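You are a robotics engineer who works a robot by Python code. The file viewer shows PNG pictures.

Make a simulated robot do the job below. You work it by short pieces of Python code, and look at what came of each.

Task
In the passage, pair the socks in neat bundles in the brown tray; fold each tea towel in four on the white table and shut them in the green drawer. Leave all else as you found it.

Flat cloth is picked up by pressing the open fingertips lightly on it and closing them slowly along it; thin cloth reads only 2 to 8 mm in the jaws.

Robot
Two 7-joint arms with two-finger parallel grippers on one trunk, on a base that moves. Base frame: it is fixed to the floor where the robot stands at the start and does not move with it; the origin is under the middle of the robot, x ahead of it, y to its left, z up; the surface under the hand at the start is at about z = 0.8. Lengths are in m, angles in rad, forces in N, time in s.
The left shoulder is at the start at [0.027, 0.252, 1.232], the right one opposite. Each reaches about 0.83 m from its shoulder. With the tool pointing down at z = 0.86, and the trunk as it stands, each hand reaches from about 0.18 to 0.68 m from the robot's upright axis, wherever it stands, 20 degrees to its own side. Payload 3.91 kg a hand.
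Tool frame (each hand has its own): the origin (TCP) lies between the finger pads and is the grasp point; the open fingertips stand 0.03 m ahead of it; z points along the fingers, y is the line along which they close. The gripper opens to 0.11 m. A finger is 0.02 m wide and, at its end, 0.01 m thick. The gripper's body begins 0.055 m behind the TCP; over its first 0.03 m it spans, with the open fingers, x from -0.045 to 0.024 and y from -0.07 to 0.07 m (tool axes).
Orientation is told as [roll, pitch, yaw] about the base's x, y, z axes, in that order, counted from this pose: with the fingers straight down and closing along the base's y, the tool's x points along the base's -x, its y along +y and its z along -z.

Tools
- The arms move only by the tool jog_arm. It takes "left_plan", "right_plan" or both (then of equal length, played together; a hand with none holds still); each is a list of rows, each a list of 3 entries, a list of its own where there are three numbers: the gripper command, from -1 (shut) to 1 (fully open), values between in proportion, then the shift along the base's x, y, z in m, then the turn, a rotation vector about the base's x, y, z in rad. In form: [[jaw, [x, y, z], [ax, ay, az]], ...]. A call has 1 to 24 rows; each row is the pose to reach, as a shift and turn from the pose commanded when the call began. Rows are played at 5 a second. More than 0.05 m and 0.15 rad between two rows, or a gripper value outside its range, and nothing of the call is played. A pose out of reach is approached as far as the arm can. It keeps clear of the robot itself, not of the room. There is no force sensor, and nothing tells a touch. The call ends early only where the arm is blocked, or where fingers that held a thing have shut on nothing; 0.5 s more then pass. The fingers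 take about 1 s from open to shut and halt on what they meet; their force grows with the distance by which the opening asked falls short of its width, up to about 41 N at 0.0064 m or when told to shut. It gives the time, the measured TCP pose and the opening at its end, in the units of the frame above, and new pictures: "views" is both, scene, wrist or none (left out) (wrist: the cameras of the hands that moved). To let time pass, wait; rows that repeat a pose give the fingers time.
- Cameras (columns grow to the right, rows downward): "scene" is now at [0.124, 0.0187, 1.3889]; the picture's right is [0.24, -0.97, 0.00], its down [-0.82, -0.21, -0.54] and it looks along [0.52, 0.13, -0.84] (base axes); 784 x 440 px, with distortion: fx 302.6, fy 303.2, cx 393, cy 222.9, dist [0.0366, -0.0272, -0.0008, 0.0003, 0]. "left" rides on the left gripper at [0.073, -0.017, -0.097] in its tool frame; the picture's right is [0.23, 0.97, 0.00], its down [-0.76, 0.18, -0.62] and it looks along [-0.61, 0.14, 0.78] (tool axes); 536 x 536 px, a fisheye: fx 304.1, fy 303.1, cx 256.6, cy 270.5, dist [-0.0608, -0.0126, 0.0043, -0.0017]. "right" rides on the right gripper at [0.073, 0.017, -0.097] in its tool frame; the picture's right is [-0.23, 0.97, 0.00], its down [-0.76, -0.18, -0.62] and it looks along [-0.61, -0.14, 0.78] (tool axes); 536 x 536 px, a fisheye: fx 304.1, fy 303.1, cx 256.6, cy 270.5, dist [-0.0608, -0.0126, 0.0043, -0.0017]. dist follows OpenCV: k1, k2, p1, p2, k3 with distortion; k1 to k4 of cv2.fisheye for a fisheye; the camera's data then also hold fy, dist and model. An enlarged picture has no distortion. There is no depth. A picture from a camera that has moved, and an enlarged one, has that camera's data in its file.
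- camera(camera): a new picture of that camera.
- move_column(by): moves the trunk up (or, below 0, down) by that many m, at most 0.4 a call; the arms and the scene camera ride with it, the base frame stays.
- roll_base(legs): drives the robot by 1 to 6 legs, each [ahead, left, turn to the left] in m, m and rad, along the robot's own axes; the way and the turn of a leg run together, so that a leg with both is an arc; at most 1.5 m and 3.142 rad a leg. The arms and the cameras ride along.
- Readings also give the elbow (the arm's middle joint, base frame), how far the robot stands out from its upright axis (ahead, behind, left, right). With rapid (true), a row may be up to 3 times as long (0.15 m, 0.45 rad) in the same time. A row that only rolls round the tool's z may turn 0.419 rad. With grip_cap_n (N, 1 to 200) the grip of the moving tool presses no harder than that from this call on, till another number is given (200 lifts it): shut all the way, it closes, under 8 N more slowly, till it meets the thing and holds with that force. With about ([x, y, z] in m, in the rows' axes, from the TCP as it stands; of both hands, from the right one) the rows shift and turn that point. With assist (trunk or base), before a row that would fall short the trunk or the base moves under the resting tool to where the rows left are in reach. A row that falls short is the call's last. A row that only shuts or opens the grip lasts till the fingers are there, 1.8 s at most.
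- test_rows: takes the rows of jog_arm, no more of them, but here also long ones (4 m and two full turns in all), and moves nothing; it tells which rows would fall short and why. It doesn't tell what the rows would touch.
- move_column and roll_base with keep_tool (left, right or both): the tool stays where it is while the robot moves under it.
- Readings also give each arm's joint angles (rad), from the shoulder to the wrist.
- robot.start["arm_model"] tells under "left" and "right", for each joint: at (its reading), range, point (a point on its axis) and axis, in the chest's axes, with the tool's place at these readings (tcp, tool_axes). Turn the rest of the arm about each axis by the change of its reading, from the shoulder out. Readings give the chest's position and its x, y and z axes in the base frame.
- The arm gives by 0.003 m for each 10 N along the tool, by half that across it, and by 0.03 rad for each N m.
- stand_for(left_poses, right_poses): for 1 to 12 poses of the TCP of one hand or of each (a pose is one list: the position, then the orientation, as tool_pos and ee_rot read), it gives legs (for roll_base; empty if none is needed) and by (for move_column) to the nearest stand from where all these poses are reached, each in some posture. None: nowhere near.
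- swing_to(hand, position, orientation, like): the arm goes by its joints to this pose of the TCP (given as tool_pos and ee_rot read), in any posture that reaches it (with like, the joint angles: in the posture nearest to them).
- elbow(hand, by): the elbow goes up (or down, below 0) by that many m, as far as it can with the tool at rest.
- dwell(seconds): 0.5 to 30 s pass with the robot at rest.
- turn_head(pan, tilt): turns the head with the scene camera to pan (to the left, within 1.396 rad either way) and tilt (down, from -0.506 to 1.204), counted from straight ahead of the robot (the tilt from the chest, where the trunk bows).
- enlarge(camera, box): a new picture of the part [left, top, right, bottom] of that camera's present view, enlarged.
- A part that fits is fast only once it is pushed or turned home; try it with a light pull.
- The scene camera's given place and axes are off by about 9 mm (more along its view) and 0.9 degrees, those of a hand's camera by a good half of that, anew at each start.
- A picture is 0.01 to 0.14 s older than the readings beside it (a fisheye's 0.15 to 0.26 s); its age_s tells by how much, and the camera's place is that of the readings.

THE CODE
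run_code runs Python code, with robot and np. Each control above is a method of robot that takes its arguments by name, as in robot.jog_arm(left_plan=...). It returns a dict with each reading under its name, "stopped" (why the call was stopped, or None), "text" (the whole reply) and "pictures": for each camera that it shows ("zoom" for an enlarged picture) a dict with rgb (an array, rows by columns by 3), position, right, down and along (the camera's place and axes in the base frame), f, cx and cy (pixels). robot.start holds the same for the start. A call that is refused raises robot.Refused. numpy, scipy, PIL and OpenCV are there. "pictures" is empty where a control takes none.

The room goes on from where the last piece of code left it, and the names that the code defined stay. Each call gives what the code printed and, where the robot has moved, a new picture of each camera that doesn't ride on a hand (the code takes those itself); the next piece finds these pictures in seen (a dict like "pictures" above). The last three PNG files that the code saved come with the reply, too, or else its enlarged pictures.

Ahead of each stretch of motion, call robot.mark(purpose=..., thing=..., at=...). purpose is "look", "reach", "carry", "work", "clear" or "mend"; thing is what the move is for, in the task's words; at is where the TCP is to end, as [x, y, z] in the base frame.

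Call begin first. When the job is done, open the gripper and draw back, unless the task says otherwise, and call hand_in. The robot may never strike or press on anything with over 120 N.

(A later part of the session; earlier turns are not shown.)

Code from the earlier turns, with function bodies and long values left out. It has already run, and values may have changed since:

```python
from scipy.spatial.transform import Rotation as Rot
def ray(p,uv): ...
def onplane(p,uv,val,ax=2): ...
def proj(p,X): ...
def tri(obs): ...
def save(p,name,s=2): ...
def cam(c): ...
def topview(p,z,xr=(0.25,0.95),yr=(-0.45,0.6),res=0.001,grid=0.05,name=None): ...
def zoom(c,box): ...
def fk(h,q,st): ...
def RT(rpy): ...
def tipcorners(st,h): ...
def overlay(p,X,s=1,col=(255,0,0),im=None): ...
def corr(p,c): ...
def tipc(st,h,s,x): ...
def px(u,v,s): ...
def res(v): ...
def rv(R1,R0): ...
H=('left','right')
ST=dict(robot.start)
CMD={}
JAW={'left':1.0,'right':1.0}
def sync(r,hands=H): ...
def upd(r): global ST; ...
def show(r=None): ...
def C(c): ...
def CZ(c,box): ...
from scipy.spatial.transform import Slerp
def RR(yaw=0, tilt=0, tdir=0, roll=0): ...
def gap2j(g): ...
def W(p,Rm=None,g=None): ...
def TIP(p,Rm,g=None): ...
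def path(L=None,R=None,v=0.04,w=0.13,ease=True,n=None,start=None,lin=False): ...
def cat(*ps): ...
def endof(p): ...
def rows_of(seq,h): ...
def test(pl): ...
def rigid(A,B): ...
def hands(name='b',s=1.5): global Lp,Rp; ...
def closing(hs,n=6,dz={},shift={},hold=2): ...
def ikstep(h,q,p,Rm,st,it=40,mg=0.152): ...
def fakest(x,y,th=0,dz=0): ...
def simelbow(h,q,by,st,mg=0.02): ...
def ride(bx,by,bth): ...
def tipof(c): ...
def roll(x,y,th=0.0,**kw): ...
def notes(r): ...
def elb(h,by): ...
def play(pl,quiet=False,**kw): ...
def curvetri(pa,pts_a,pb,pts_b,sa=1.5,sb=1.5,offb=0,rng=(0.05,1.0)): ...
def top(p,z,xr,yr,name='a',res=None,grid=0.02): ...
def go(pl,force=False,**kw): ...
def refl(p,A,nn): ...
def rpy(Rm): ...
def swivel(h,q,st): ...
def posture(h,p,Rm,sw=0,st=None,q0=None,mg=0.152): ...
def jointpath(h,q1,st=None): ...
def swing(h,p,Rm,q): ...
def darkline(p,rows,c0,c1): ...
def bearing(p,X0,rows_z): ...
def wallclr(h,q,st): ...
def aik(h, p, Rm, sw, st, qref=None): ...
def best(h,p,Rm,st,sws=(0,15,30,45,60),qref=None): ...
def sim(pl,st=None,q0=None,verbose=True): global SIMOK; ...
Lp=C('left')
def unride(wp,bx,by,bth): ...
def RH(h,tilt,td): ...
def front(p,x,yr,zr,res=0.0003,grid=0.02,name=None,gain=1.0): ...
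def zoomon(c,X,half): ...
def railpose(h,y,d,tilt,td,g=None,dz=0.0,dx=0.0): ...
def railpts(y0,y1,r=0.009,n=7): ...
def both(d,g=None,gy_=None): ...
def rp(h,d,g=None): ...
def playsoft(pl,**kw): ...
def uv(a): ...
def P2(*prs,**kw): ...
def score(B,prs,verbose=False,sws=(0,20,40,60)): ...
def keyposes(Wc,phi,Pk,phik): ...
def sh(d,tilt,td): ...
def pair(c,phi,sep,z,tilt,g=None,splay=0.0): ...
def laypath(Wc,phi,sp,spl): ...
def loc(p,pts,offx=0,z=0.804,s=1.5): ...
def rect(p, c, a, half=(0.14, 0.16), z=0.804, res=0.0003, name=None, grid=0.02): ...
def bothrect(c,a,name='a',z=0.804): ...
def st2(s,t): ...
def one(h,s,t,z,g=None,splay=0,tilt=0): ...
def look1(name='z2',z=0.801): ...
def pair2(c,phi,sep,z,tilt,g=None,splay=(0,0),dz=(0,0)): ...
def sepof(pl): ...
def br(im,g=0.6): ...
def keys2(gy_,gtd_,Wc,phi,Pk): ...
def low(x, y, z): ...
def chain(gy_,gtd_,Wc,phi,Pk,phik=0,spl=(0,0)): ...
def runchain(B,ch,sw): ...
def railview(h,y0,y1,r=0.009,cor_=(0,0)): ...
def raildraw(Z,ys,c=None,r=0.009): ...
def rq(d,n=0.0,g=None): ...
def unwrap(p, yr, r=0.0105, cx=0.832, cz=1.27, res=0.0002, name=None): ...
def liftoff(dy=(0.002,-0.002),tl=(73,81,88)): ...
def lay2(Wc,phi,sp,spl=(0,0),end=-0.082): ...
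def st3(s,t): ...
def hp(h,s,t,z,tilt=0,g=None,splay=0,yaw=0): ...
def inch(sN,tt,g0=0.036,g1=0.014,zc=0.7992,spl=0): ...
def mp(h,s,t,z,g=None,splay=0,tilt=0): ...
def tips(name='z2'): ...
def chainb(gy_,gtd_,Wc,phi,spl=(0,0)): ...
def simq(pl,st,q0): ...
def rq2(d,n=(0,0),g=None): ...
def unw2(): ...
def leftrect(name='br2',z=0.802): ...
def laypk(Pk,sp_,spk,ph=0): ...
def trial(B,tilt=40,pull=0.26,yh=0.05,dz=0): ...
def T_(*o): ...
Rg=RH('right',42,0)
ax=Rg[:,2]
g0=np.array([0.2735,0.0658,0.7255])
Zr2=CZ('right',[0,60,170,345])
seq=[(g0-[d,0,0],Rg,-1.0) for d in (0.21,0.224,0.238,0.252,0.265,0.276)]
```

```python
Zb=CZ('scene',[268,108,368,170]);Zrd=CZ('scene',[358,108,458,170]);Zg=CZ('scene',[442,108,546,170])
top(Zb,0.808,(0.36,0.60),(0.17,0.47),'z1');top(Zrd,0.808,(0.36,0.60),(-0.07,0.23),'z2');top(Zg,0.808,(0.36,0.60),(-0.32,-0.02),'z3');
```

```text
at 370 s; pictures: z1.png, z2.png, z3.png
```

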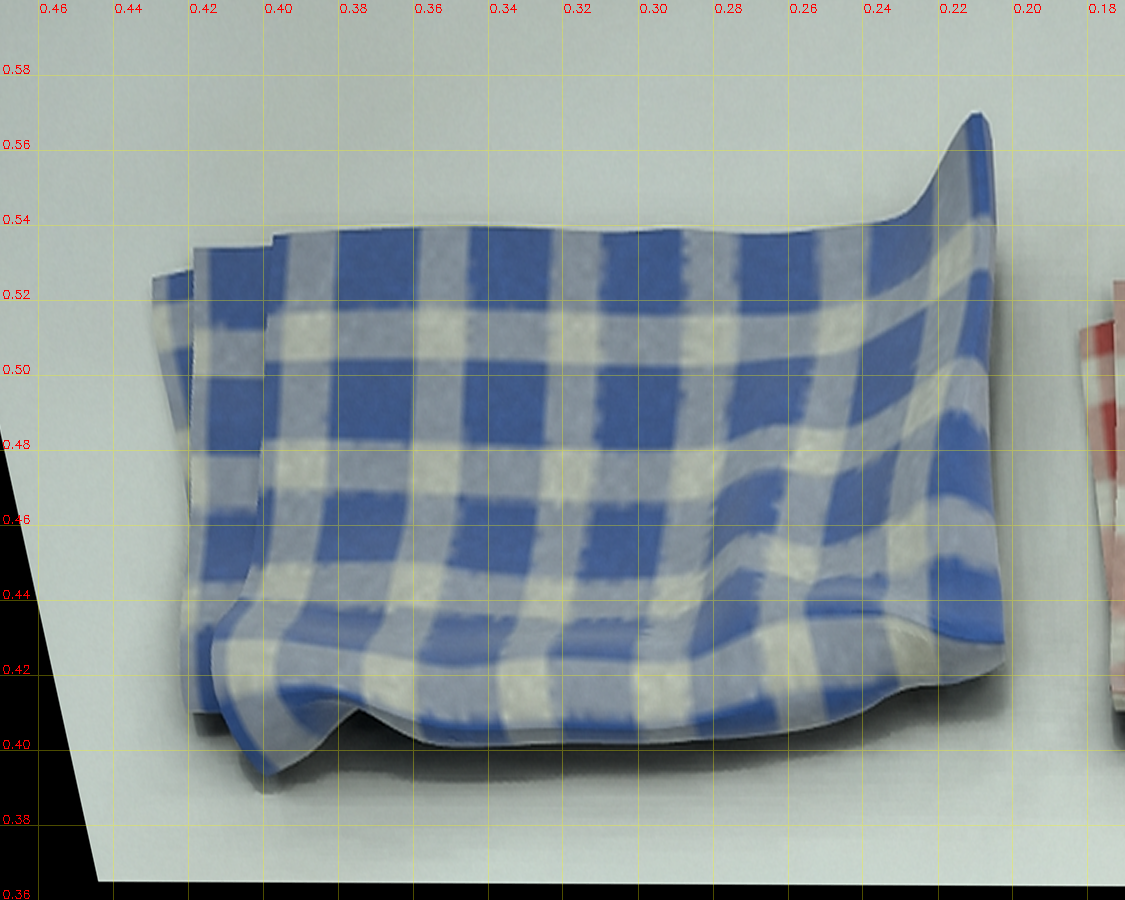

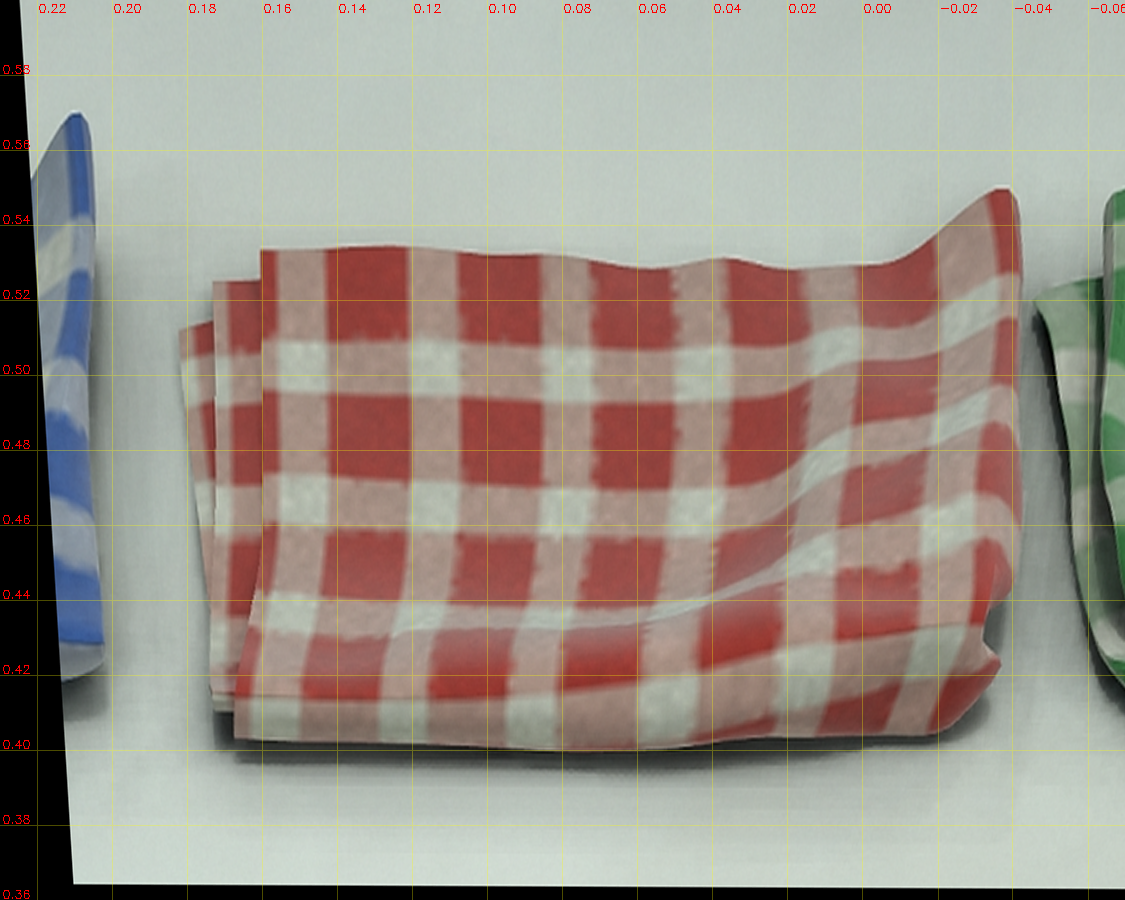

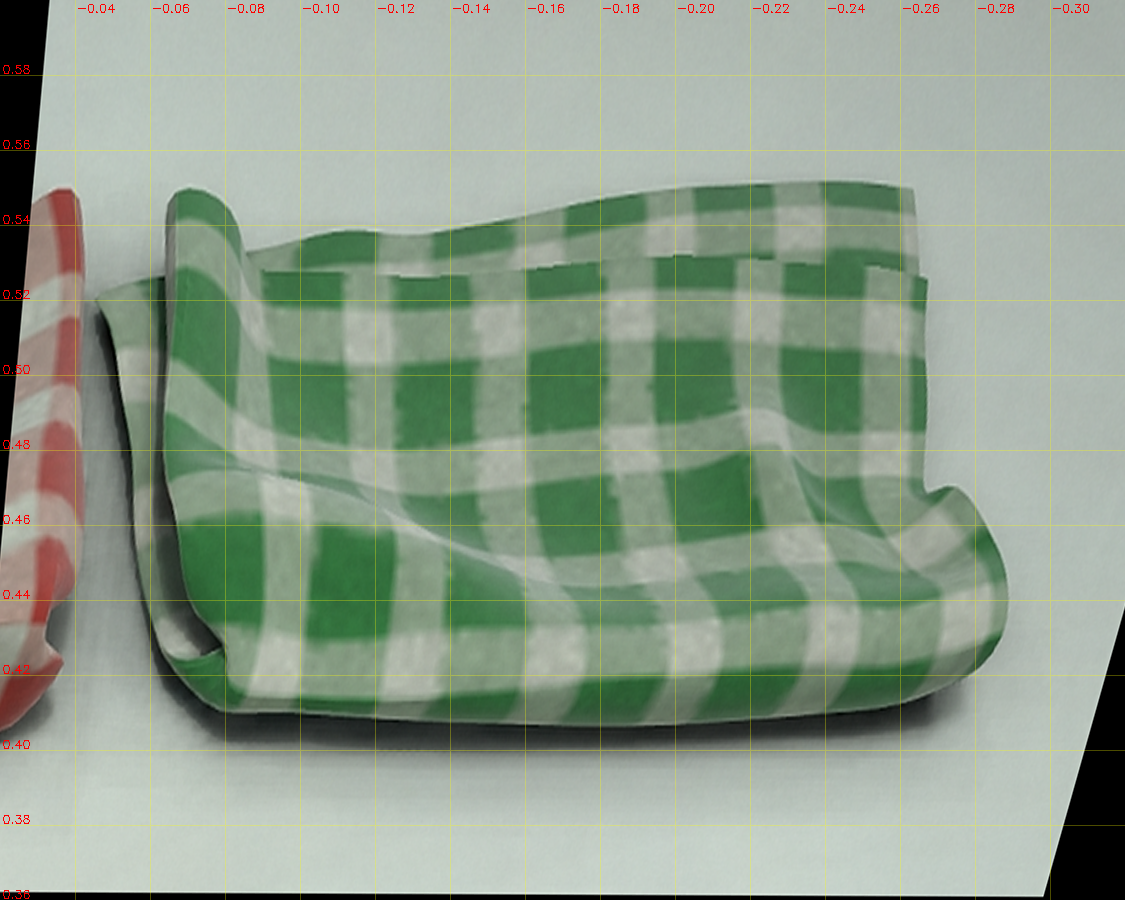

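```python
def carry_wps(xs,yc,yd,sep,spl,zf=0.671,xe=0.17):
    # xs: x of the pinch on the table; yc -> yd: centre of the grips, table -> drawer
    return [pair2((xs+0.004,yc),0,sep,0.84,12,None,spl),pair2((xs+0.0,yc),0,sep,0.89,22,None,spl),
            pair2((xs-0.04,yc+(yd-yc)*0.3),0,sep,0.925,30,None,spl),pair2((0.315,yc+(yd-yc)*0.85),0,sep,0.915,32,None,spl),
            pair2((0.292,yd),0,sep,0.86,28,None,spl),pair2((0.288,yd),0,sep,zf+0.13,24,None,spl),
            pair2((xe+0.078,yd),0,sep,zf+0.088,20,None,spl),pair2((xe+0.036,yd),0,sep,zf+0.045,17,None,spl),pair2((xe,yd),0,sep,zf+0.014,14,None,spl)]
def plan_for(B,yc,yd,sep,spl,xs=0.435):
    st=fakest(*B)
    pre=pair2((0.40,yc),0,sep,0.865,14,0.05,spl)
    s0={h:unride((pre[h][0],pre[h][1],gap2j(0.05)),*B) for h in H}
    cur={h:(CMD[h][0],CMD[h][1],JAW[h]) for h in H}
    p1=path(L=[(s0['left'][0],s0['left'][1],None)]*3,R=[W(CMD['right'][0]-0.04*Rg[:,2]),W([0.02,0.07,0.87]),(s0['right'][0],s0['right'][1],None)])
    q,info=simq(p1,ST,{h:ST[h+'_joint angles'] for h in H});print(B);print('  pre',info)
    s1={h:(pre[h][0],pre[h][1],0) for h in H}
    p2=P2(pair2((0.412,yc),0,sep,0.80,2,None,spl),pair2((xs,yc),0,sep,0.80,2,None,spl),start=s1)
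    q,info=simq(p2,st,q);print('  pinch',info)
    p3=P2(*carry_wps(xs,yc,yd,sep,spl),start=endof(p2))
    q,info=simq(p3,st,q);print('  carry',info)
for B in [(-0.09,0.125,0.25),(-0.09,0.11,0.3),(-0.08,0.135,0.2)]:
    plan_for(B,0.31,0.258,0.152,(0,6))
```

```text
(-0.09, 0.125, 0.25)
  pre {'left': ('clr 0.063', 'elb 0.070', 'err 0.0001', 'q4 1.41-2.18', 'q6 -1.71', 'body 0.04', 'sw', 0), 'right': ('clr 0.083', 'elb 0.083', 'err 0.0002', 'q4 1.41-2.14', 'q6 -1.73', 'body 0.30', 'sw', 39)}
  pinch {'left': ('clr 0.044', 'elb 0.082', 'err 0.0000', 'q4 0.69-1.31', 'q6 -1.68', 'body 0.05', 'sw', 1), 'right': ('clr 0.221', 'elb 0.266', 'err 0.0001', 'q4 0.87-1.32', 'q6 -1.56', 'body 0.20', 'sw', 38)}
  carry {'left': ('clr 0.044', 'elb 0.082', 'err 0.0001', 'q4 0.88-2.06', 'q6 -1.68', 'body 0.01', 'sw', -6), 'right': ('clr 0.177', 'elb 0.177', 'err 0.0000', 'q4 1.00-2.01', 'q6 -1.82', 'body 0.23', 'sw', 30)}
(-0.09, 0.11, 0.3)
  pre {'left': ('clr 0.062', 'elb 0.069', 'err 0.0001', 'q4 1.34-2.19', 'q6 -1.69', 'body 0.04', 'sw', 1), 'right': ('clr 0.083', 'elb 0.083', 'err 0.0002', 'q4 1.42-2.14', 'q6 -1.74', 'body 0.31', 'sw', 39)}
  pinch {'left': ('clr 0.044', 'elb 0.091', 'err 0.0000', 'q4 0.51-1.24', 'q6 -1.65', 'body 0.05', 'sw', 2), 'right': ('clr 0.209', 'elb 0.261', 'err 0.0001', 'q4 0.89-1.33', 'q6 -1.57', 'body 0.22', 'sw', 37)}
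  carry {'left': ('clr 0.044', 'elb 0.091', 'err 0.0001', 'q4 0.75-2.02', 'q6 -1.67', 'body 0.01', 'sw', -4), 'right': ('clr 0.176', 'elb 0.176', 'err 0.0002', 'q4 1.01-2.01', 'q6 -1.85', 'body 0.25', 'sw', 30)}
(-0.08, 0.135, 0.2)
  pre {'left': ('clr 0.063', 'elb 0.071', 'err 0.0001', 'q4 1.52-2.18', 'q6 -1.76', 'body 0.05', 'sw', 0), 'right': ('clr 0.083', 'elb 0.083', 'err 0.0002', 'q4 1.43-2.14', 'q6 -1.73', 'body 0.28', 'sw', 39)}
  pinch {'left': ('clr 0.044', 'elb 0.075', 'err 0.0002', 'q4 0.91-1.43', 'q6 -1.72', 'body 0.06', 'sw', 1), 'right': ('clr 0.228', 'elb 0.267', 'err 0.0001', 'q4 0.89-1.34', 'q6 -1.57', 'body 0.18', 'sw', 38)}
  carry {'left': ('clr 0.044', 'elb 0.076', 'err 0.0000', 'q4 1.05-2.13', 'q6 -1.71', 'body 0.03', 'sw', -7), 'right': ('clr 0.178', 'elb 0.178', 'err 0.0000', 'q4 1.01-2.03', 'q6 -1.82', 'body 0.21', 'sw', 30)}
at 370 s; pictures: none, as the robot has not moved
```

```python
Bb=(-0.087,0.125,0.23);sepb=0.152;splb=(0,6);ycb=0.31
pre=pair2((0.40,ycb),0,sepb,0.865,14,0.05,splb)
s0={h:unride((pre[h][0],pre[h][1],gap2j(0.05)),*Bb) for h in H}
g1=np.array([0.002,0.0655,0.7265])
robot.mark(purpose='clear',thing='green drawer',at=[float(x) for x in g1-0.04*ax])
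go({'right':[(g1,Rg,gap2j(0.02)),(g1,Rg,gap2j(0.031)),(g1-0.012*ax,Rg,gap2j(0.032)),(g1-0.04*ax,Rg,gap2j(0.034))]},quiet=True)
print(ST['right_finger_gap'],ST['right_tool_pos'])
robot.mark(purpose='reach',thing='blue tea towel',at=[float(x) for x in pre['right'][0]])
L0=CMD['left']
mid=(L0[0]*0.7+s0['left'][0]*0.3,Slerp([0,1],Rot.from_matrix([L0[1],s0['left'][1]]))(0.3).as_matrix(),None)
p1=path(L=[mid,(s0['left'][0],s0['left'][1],0.05)],R=[W([0.02,0.068,0.86]),(s0['right'][0],s0['right'][1],0.05)],v=0.045)
go(p1)
```

```text
sim right n 4 wall clr 0.086 @ 3 elb y -0.238 -0.229 zmin 0.953 maxerr 0.0 q2min 0.36 q [ 0.42  0.38 -1.58  1.87 -0.44 -1.49  0.04]
0.0337 [-0.0247, 0.0656, 0.7566]
 sim left n 10 wall clr 0.05 @ 0 elb y 0.329 0.401 zmin 0.926 maxerr 0.0 q2min -0.09 q [ 0.64 -0.09 -0.2   1.45  0.03 -1.73 -1.57]
 sim right n 10 wall clr 0.082 @ 1 elb y -0.242 -0.145 zmin 0.957 maxerr 0.0 q2min 0.09 q [ 0.9   0.09 -0.97  1.4   0.49 -1.6  -0.42]
t 373.6 stopped None base [-0.2651, 0.1085, -0.0] out [0.57, 0.28, 0.31, 0.32] chest [-0.2793, 0.1114, 1.2613]
  left [0.261, 0.2526, 0.8945] [0.243, 0.004, -1.798] gap 0.0493 elb [-0.0697, 0.3311, 0.9852] q [0.646, -0.079, -0.209, 1.454, 0.033, -1.735, -1.562]
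  right [0.2255, 0.1025, 0.8939] [-0.241, -0.099, 1.365] gap 0.0488 elb [-0.015, -0.142, 1.031] q [0.897, 0.079, -0.958, 1.401, 0.485, -1.611, -0.429]
   err left [-0.0006 -0.0007  0.0004] [0.004 0.    0.003]
   err right [-0.0008  0.0003 -0.    ] [-0.002  0.005 -0.001]
at 374 s; pictures: scene
```

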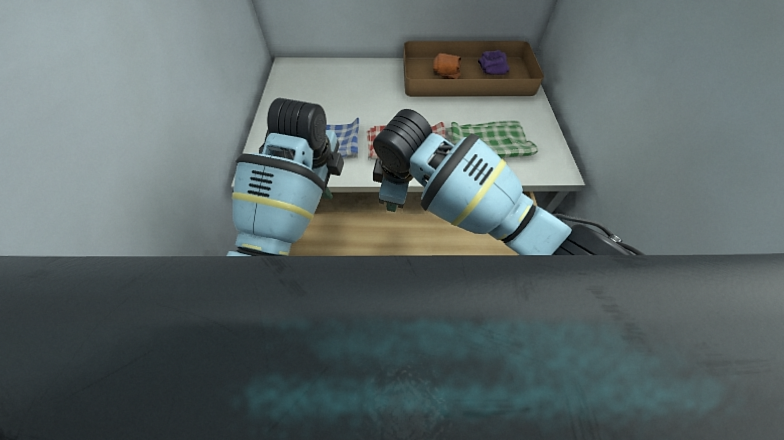

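```python
hands('z1',1.2)
d0=onplane(Lp,[(257,60)],0.8)
r=roll(*Bb)
print(r['text'][:300])
hands('b')
```

```text
t 375.6 stopped None base [-0.0893, 0.1305, 0.229] out [0.57, 0.28, 0.31, 0.33] chest [-0.1065, 0.1227, 1.2614]
  left [0.3868, 0.3841, 0.8946] [0.244, 0.004, -1.567] gap 0.0493 elb [0.0471, 0.3841, 0.985] q [0.644, -0.079, -0.209, 1.456, 0.033, -1.731, -1.562]
  right [0.3877, 0.2295, 0.8944] [-0.246, -0.101, 1.595] gap 0.0488 elb [0.2091, -0.064, 1.031] q [0.895, 0.08, -0.958, 1.403, 0.482, -1.607, -0.429]
time_s: 375.6
left_tool_pos: [0.3868, 0.3841, 0.8946]
left_ee_rot: [0.244, 0.004, -1.567]
left_finger_gap: 0.0493
left_joint angles: [0.644, -0.079, -0.209, 1.456, 0.033, -1.731, -1.562]
left_elbow: [0.0471, 0.3841, 0.985]
right_tool_pos: [0.3877, 0.2295, 0.8944]
right_ee_rot: [-0.246, -0.101, 1.595
at 376 s; pictures: scene, z1.png, b.png
```

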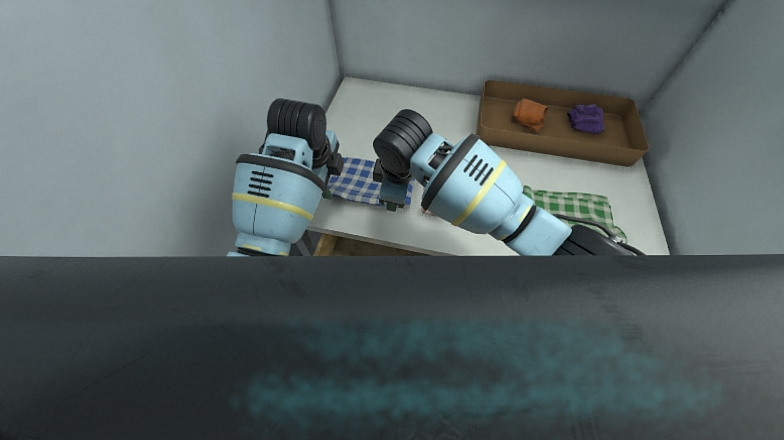

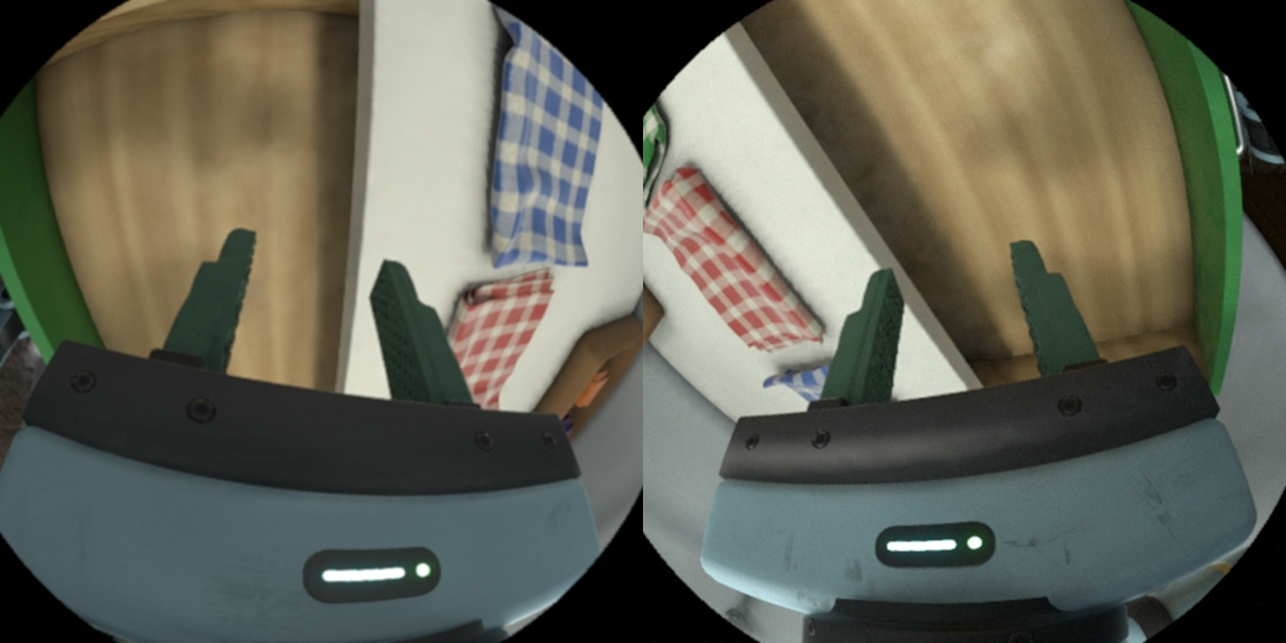

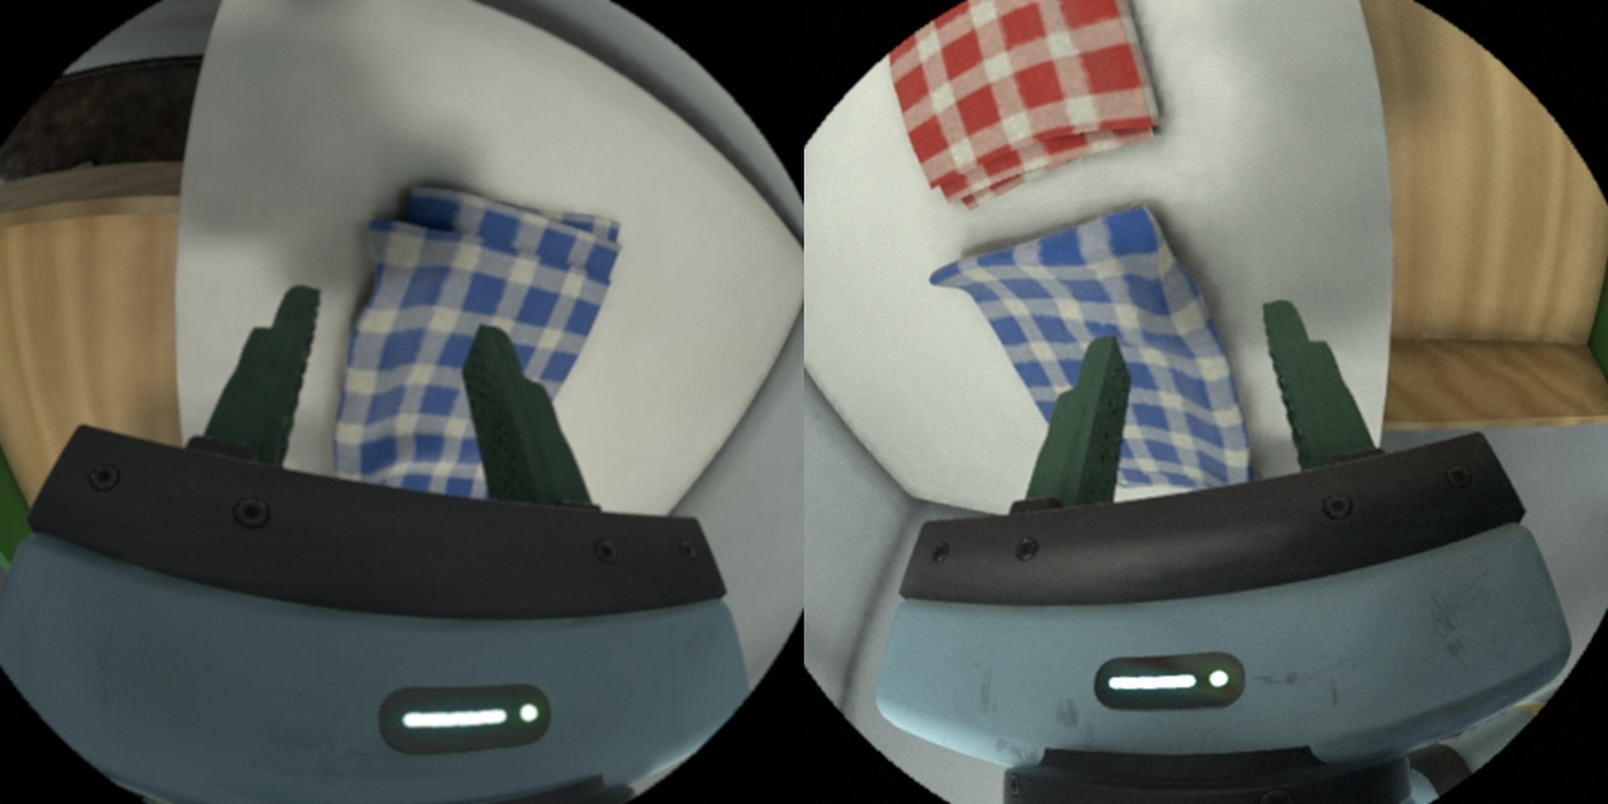

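```python
Zl=CZ('left',[200,100,430,330]);Zr=CZ('right',[80,110,310,330])
a=topview(Zl,0.81,(0.37,0.49),(0.33,0.45),0.00015,0.01,None) if False else None
top(Zl,0.81,(0.36,0.50),(0.30,0.45),'z1',grid=0.01);top(Zr,0.81,(0.36,0.50),(0.17,0.32),'z2',grid=0.01);
```

```text
at 376 s; pictures: z1.png, z2.png
```

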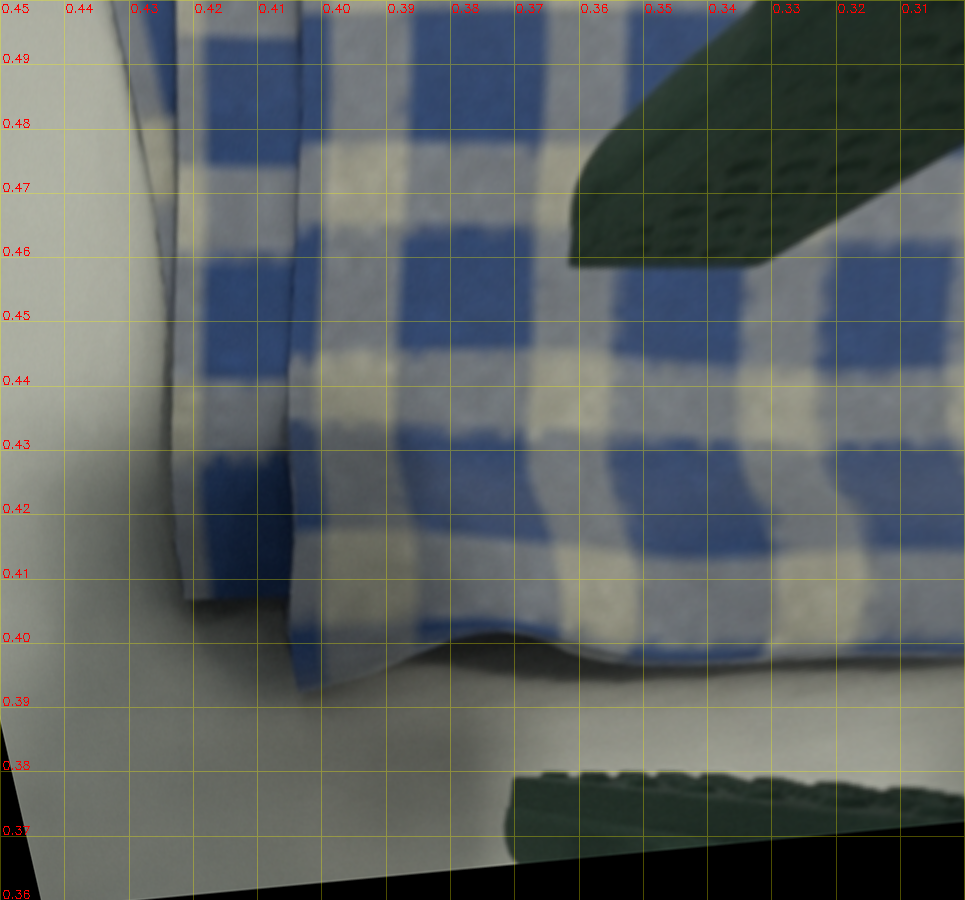

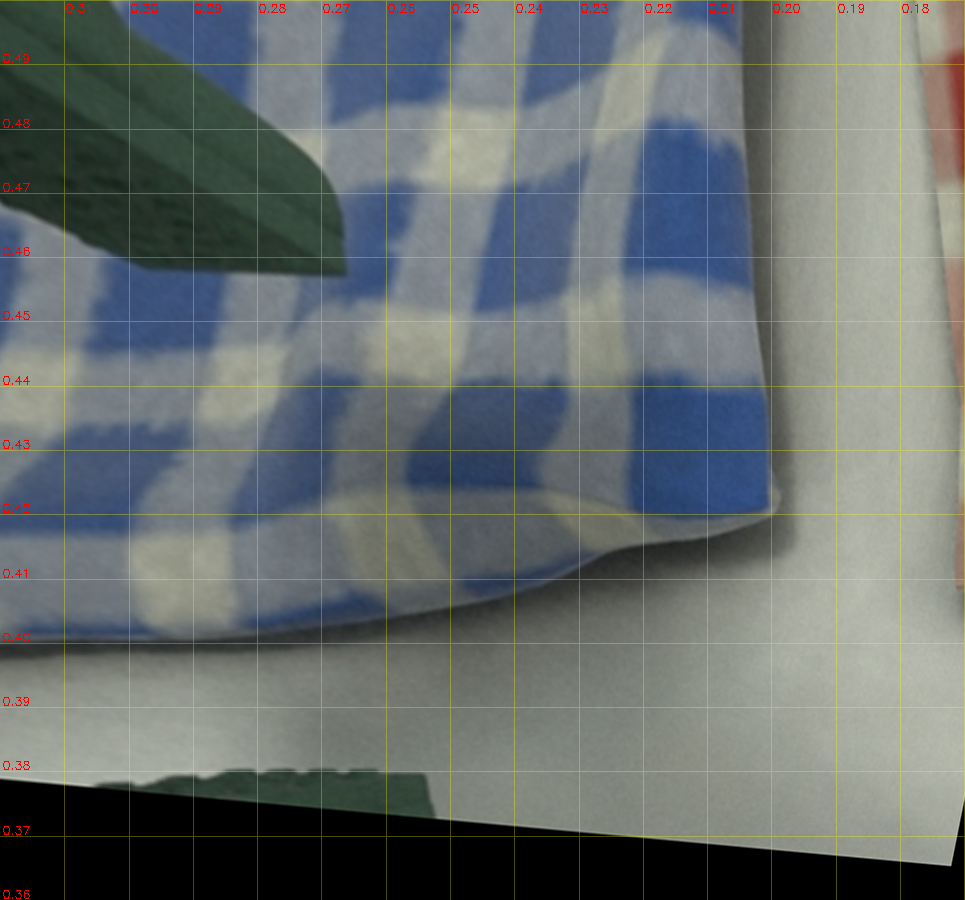

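```python
ycb=0.3075;sepb=0.151
dn=pair2((0.4125,ycb),0,sepb,0.802,2,0.052,splb,dz=(0,-0.001))
ab=pair2((0.4115,ycb),0,sepb,0.835,4,0.052,splb)
robot.mark(purpose='reach',thing='blue tea towel',at=[float(x) for x in dn['right'][0]])
go(P2(ab,dn,v=0.022))
tips()
```

```text
sim left n 5 wall clr 0.047 @ 0 elb y 0.382 0.384 zmin 0.994 maxerr 0.0002 q2min -0.12 q [ 0.84 -0.12 -0.2   0.94  0.04 -1.62 -1.57]
 sim right n 5 wall clr 0.218 @ 0 elb y -0.059 -0.031 zmin 1.035 maxerr 0.0002 q2min -0.02 q [ 0.95 -0.02 -0.9   0.97  0.63 -1.46 -0.63]
t 377.1 stopped None base [-0.0891, 0.1305, 0.229] out [0.6, 0.28, 0.31, 0.32] chest [-0.1066, 0.1227, 1.2616]
  left [0.412, 0.3833, 0.8334] [0.038, 0.0, -1.567] gap 0.0524 elb [0.097, 0.3839, 1.0269] q [0.834, -0.115, -0.208, 0.939, 0.049, -1.616, -1.562]
  right [0.4124, 0.2295, 0.8322] [-0.038, -0.105, 1.576] gap 0.0517 elb [0.212, -0.0302, 1.045] q [0.944, -0.023, -0.895, 0.97, 0.625, -1.464, -0.63]
   err left [0.0005 0.0003 0.0014] [ 0.    -0.003  0.004]
   err right [0.0009 0.0006 0.0014] [ 0.    -0.003  0.001]
at 377 s; pictures: scene, z2.png
```

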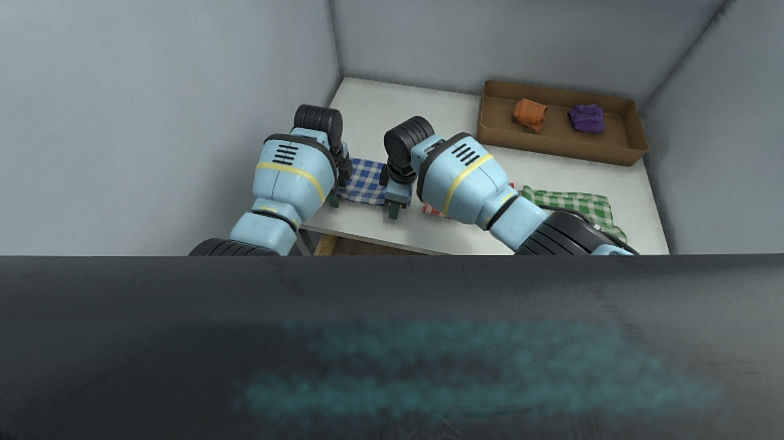

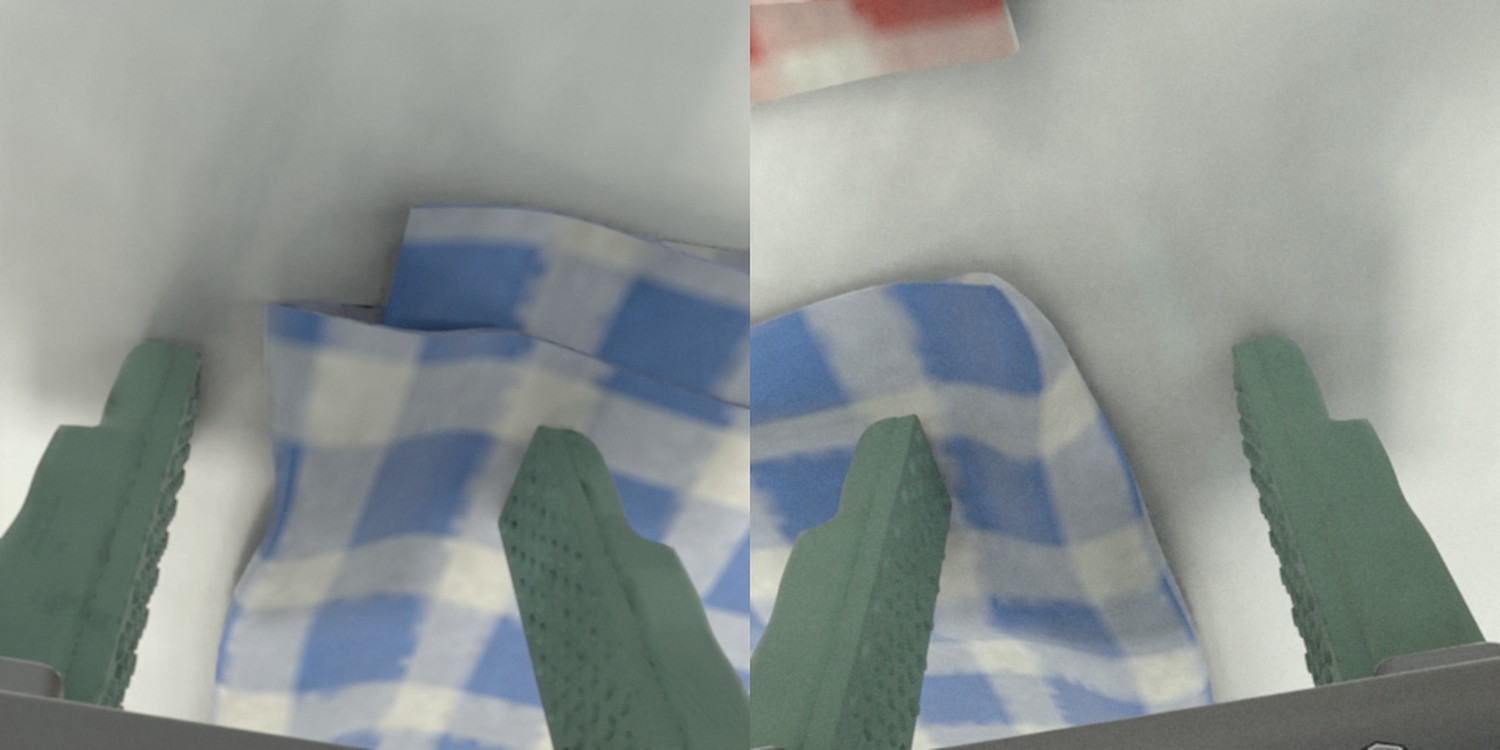

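```python
robot.mark(purpose='reach',thing='blue tea towel',at=[0.435,0.229,0.831])
go(closing(H,n=7,shift={h:[0.023,0,0] for h in H}))
tips()
```

```text
sim left n 8 wall clr 0.047 @ 0 elb y 0.383 0.383 zmin 1.031 maxerr 0.0001 q2min -0.14 q [ 0.95 -0.14 -0.2   0.73  0.06 -1.52 -1.57]
 sim right n 8 wall clr 0.218 @ 0 elb y -0.028 -0.015 zmin 1.047 maxerr 0.0001 q2min -0.06 q [ 1.   -0.06 -0.88  0.82  0.64 -1.41 -0.7 ]
t 379.0 stopped None base [-0.0891, 0.1305, 0.229] out [0.63, 0.28, 0.31, 0.32] chest [-0.1069, 0.1225, 1.2614]
  left [0.4351, 0.383, 0.8342] [0.033, 0.0, -1.568] gap 0.0058 elb [0.123, 0.3831, 1.0581] q [0.956, -0.136, -0.201, 0.721, 0.056, -1.524, -1.562]
  right [0.4343, 0.2301, 0.833] [-0.031, -0.105, 1.58] gap 0.0068 elb [0.2209, -0.0131, 1.063] q [1.009, -0.065, -0.876, 0.813, 0.646, -1.415, -0.705]
   err left [0.0006 0.     0.0022] [-0.     0.002  0.003]
   err right [-0.0002  0.0012  0.0022] [0.    0.004 0.006]
at 379 s; pictures: scene, z2.png
```

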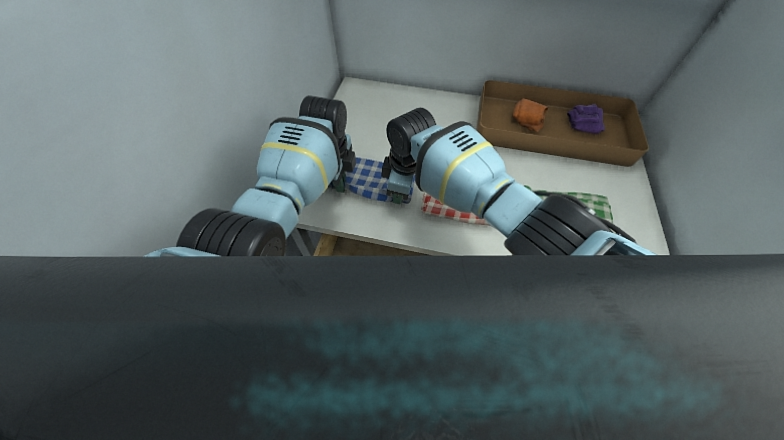

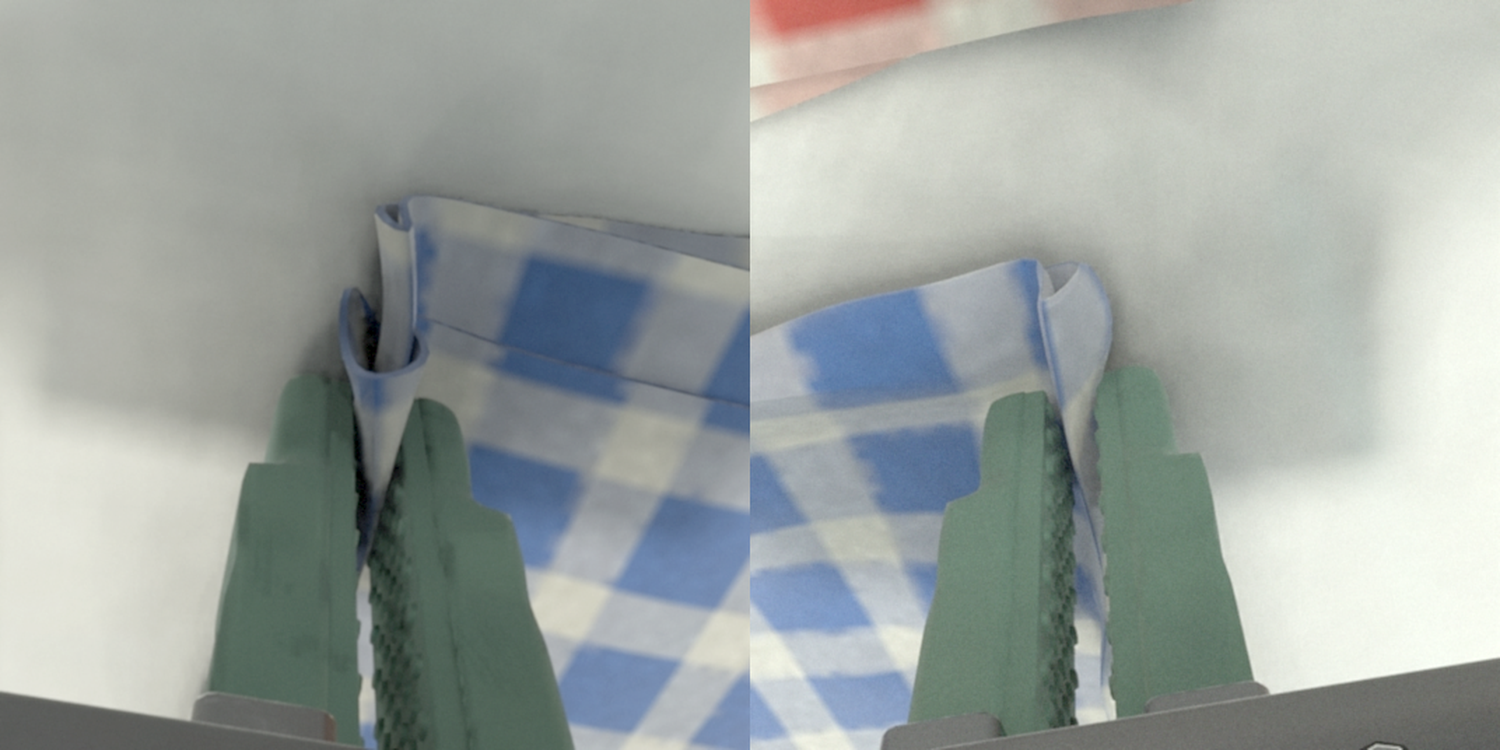

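```python
ydb=0.2555;xs=0.435
wp=[pair2((xs+0.005,ycb),0,sepb,0.84,12,None,splb),pair2((xs+0.002,ycb),0,sepb,0.885,21,None,splb),
    pair2((xs-0.04,ycb-0.012),0,sepb,0.918,27,None,splb),pair2((0.315,ydb+0.008),0,sepb,0.912,29,None,splb),
    pair2((0.286,ydb),0,sepb,0.865,27,None,splb),pair2((0.284,ydb),0,sepb,0.815,24,None,splb)]
robot.mark(purpose='carry',thing='blue tea towel',at=[0.16,ydb-sepb/2,0.715])
go(P2(*wp,v=0.03))
hands('b');S=C('scene')
```

```text
sim left n 13 wall clr 0.047 @ 2 elb y 0.361 0.385 zmin 0.928 maxerr 0.0001 q2min -0.12 q [ 0.17 -0.03 -0.34  1.91 -0.06 -1.54 -1.47]
 sim right n 13 wall clr 0.178 @ 12 elb y -0.146 -0.028 zmin 0.977 maxerr 0.0 q2min -0.02 q [ 0.63  0.29 -1.17  1.86  0.18 -1.61 -0.17]
t 382.1 stopped None base [-0.0891, 0.1305, 0.229] out [0.43, 0.28, 0.31, 0.38] chest [-0.1058, 0.1233, 1.2614]
  left [0.2729, 0.3316, 0.842] [0.419, -0.003, -1.569] gap 0.0032 elb [-0.0991, 0.3611, 0.9279] q [0.166, -0.035, -0.335, 1.909, -0.059, -1.539, -1.478]
  right [0.2727, 0.1772, 0.8419] [-0.421, -0.094, 1.615] gap 0.0034 elb [0.1492, -0.1451, 0.977] q [0.627, 0.286, -1.168, 1.859, 0.178, -1.614, -0.175]
   err left [ 0.0011  0.0006 -0.0004] [-0.003 -0.     0.002]
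   err right [ 0.0008  0.0003 -0.0004] [-0.002 -0.     0.001]
at 383 s; pictures: scene, b.png
```

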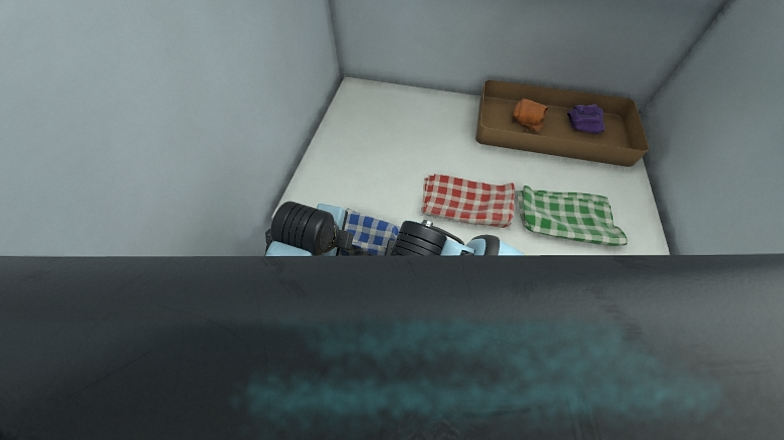

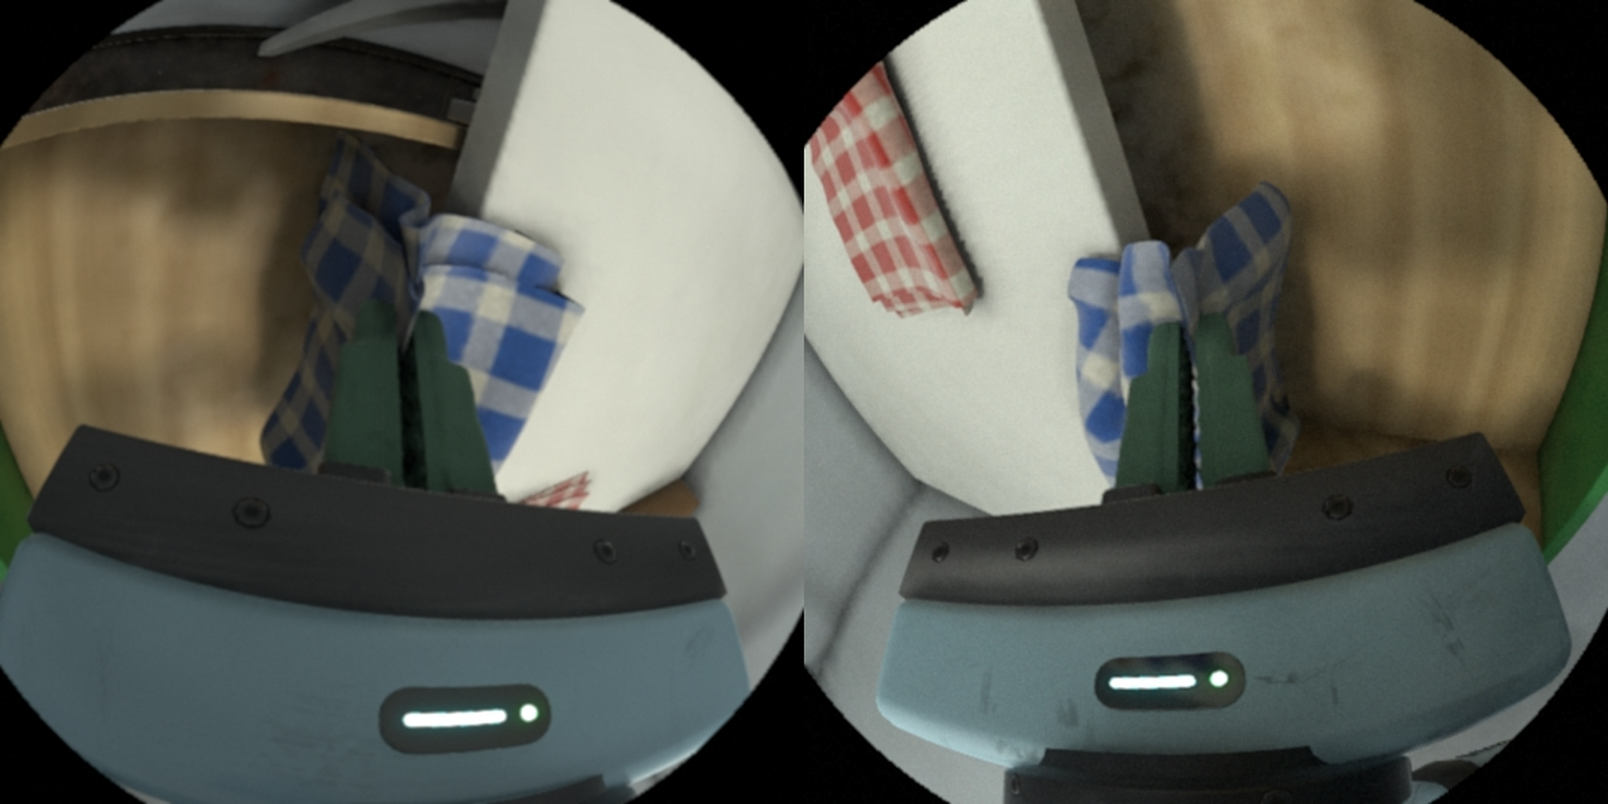

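```python
Zl=CZ('left',[150,70,400,320]);Zr=CZ('right',[150,100,380,330])
save(br(Zl['rgb']),'z1',2);save(br(Zr['rgb']),'z2',2)
print(Zl['position'],Zr['position'])
```

```text
[0.2172 0.3992 0.9204] [0.2204 0.0905 0.9195]
at 385 s; pictures: z1.png, z2.png
```

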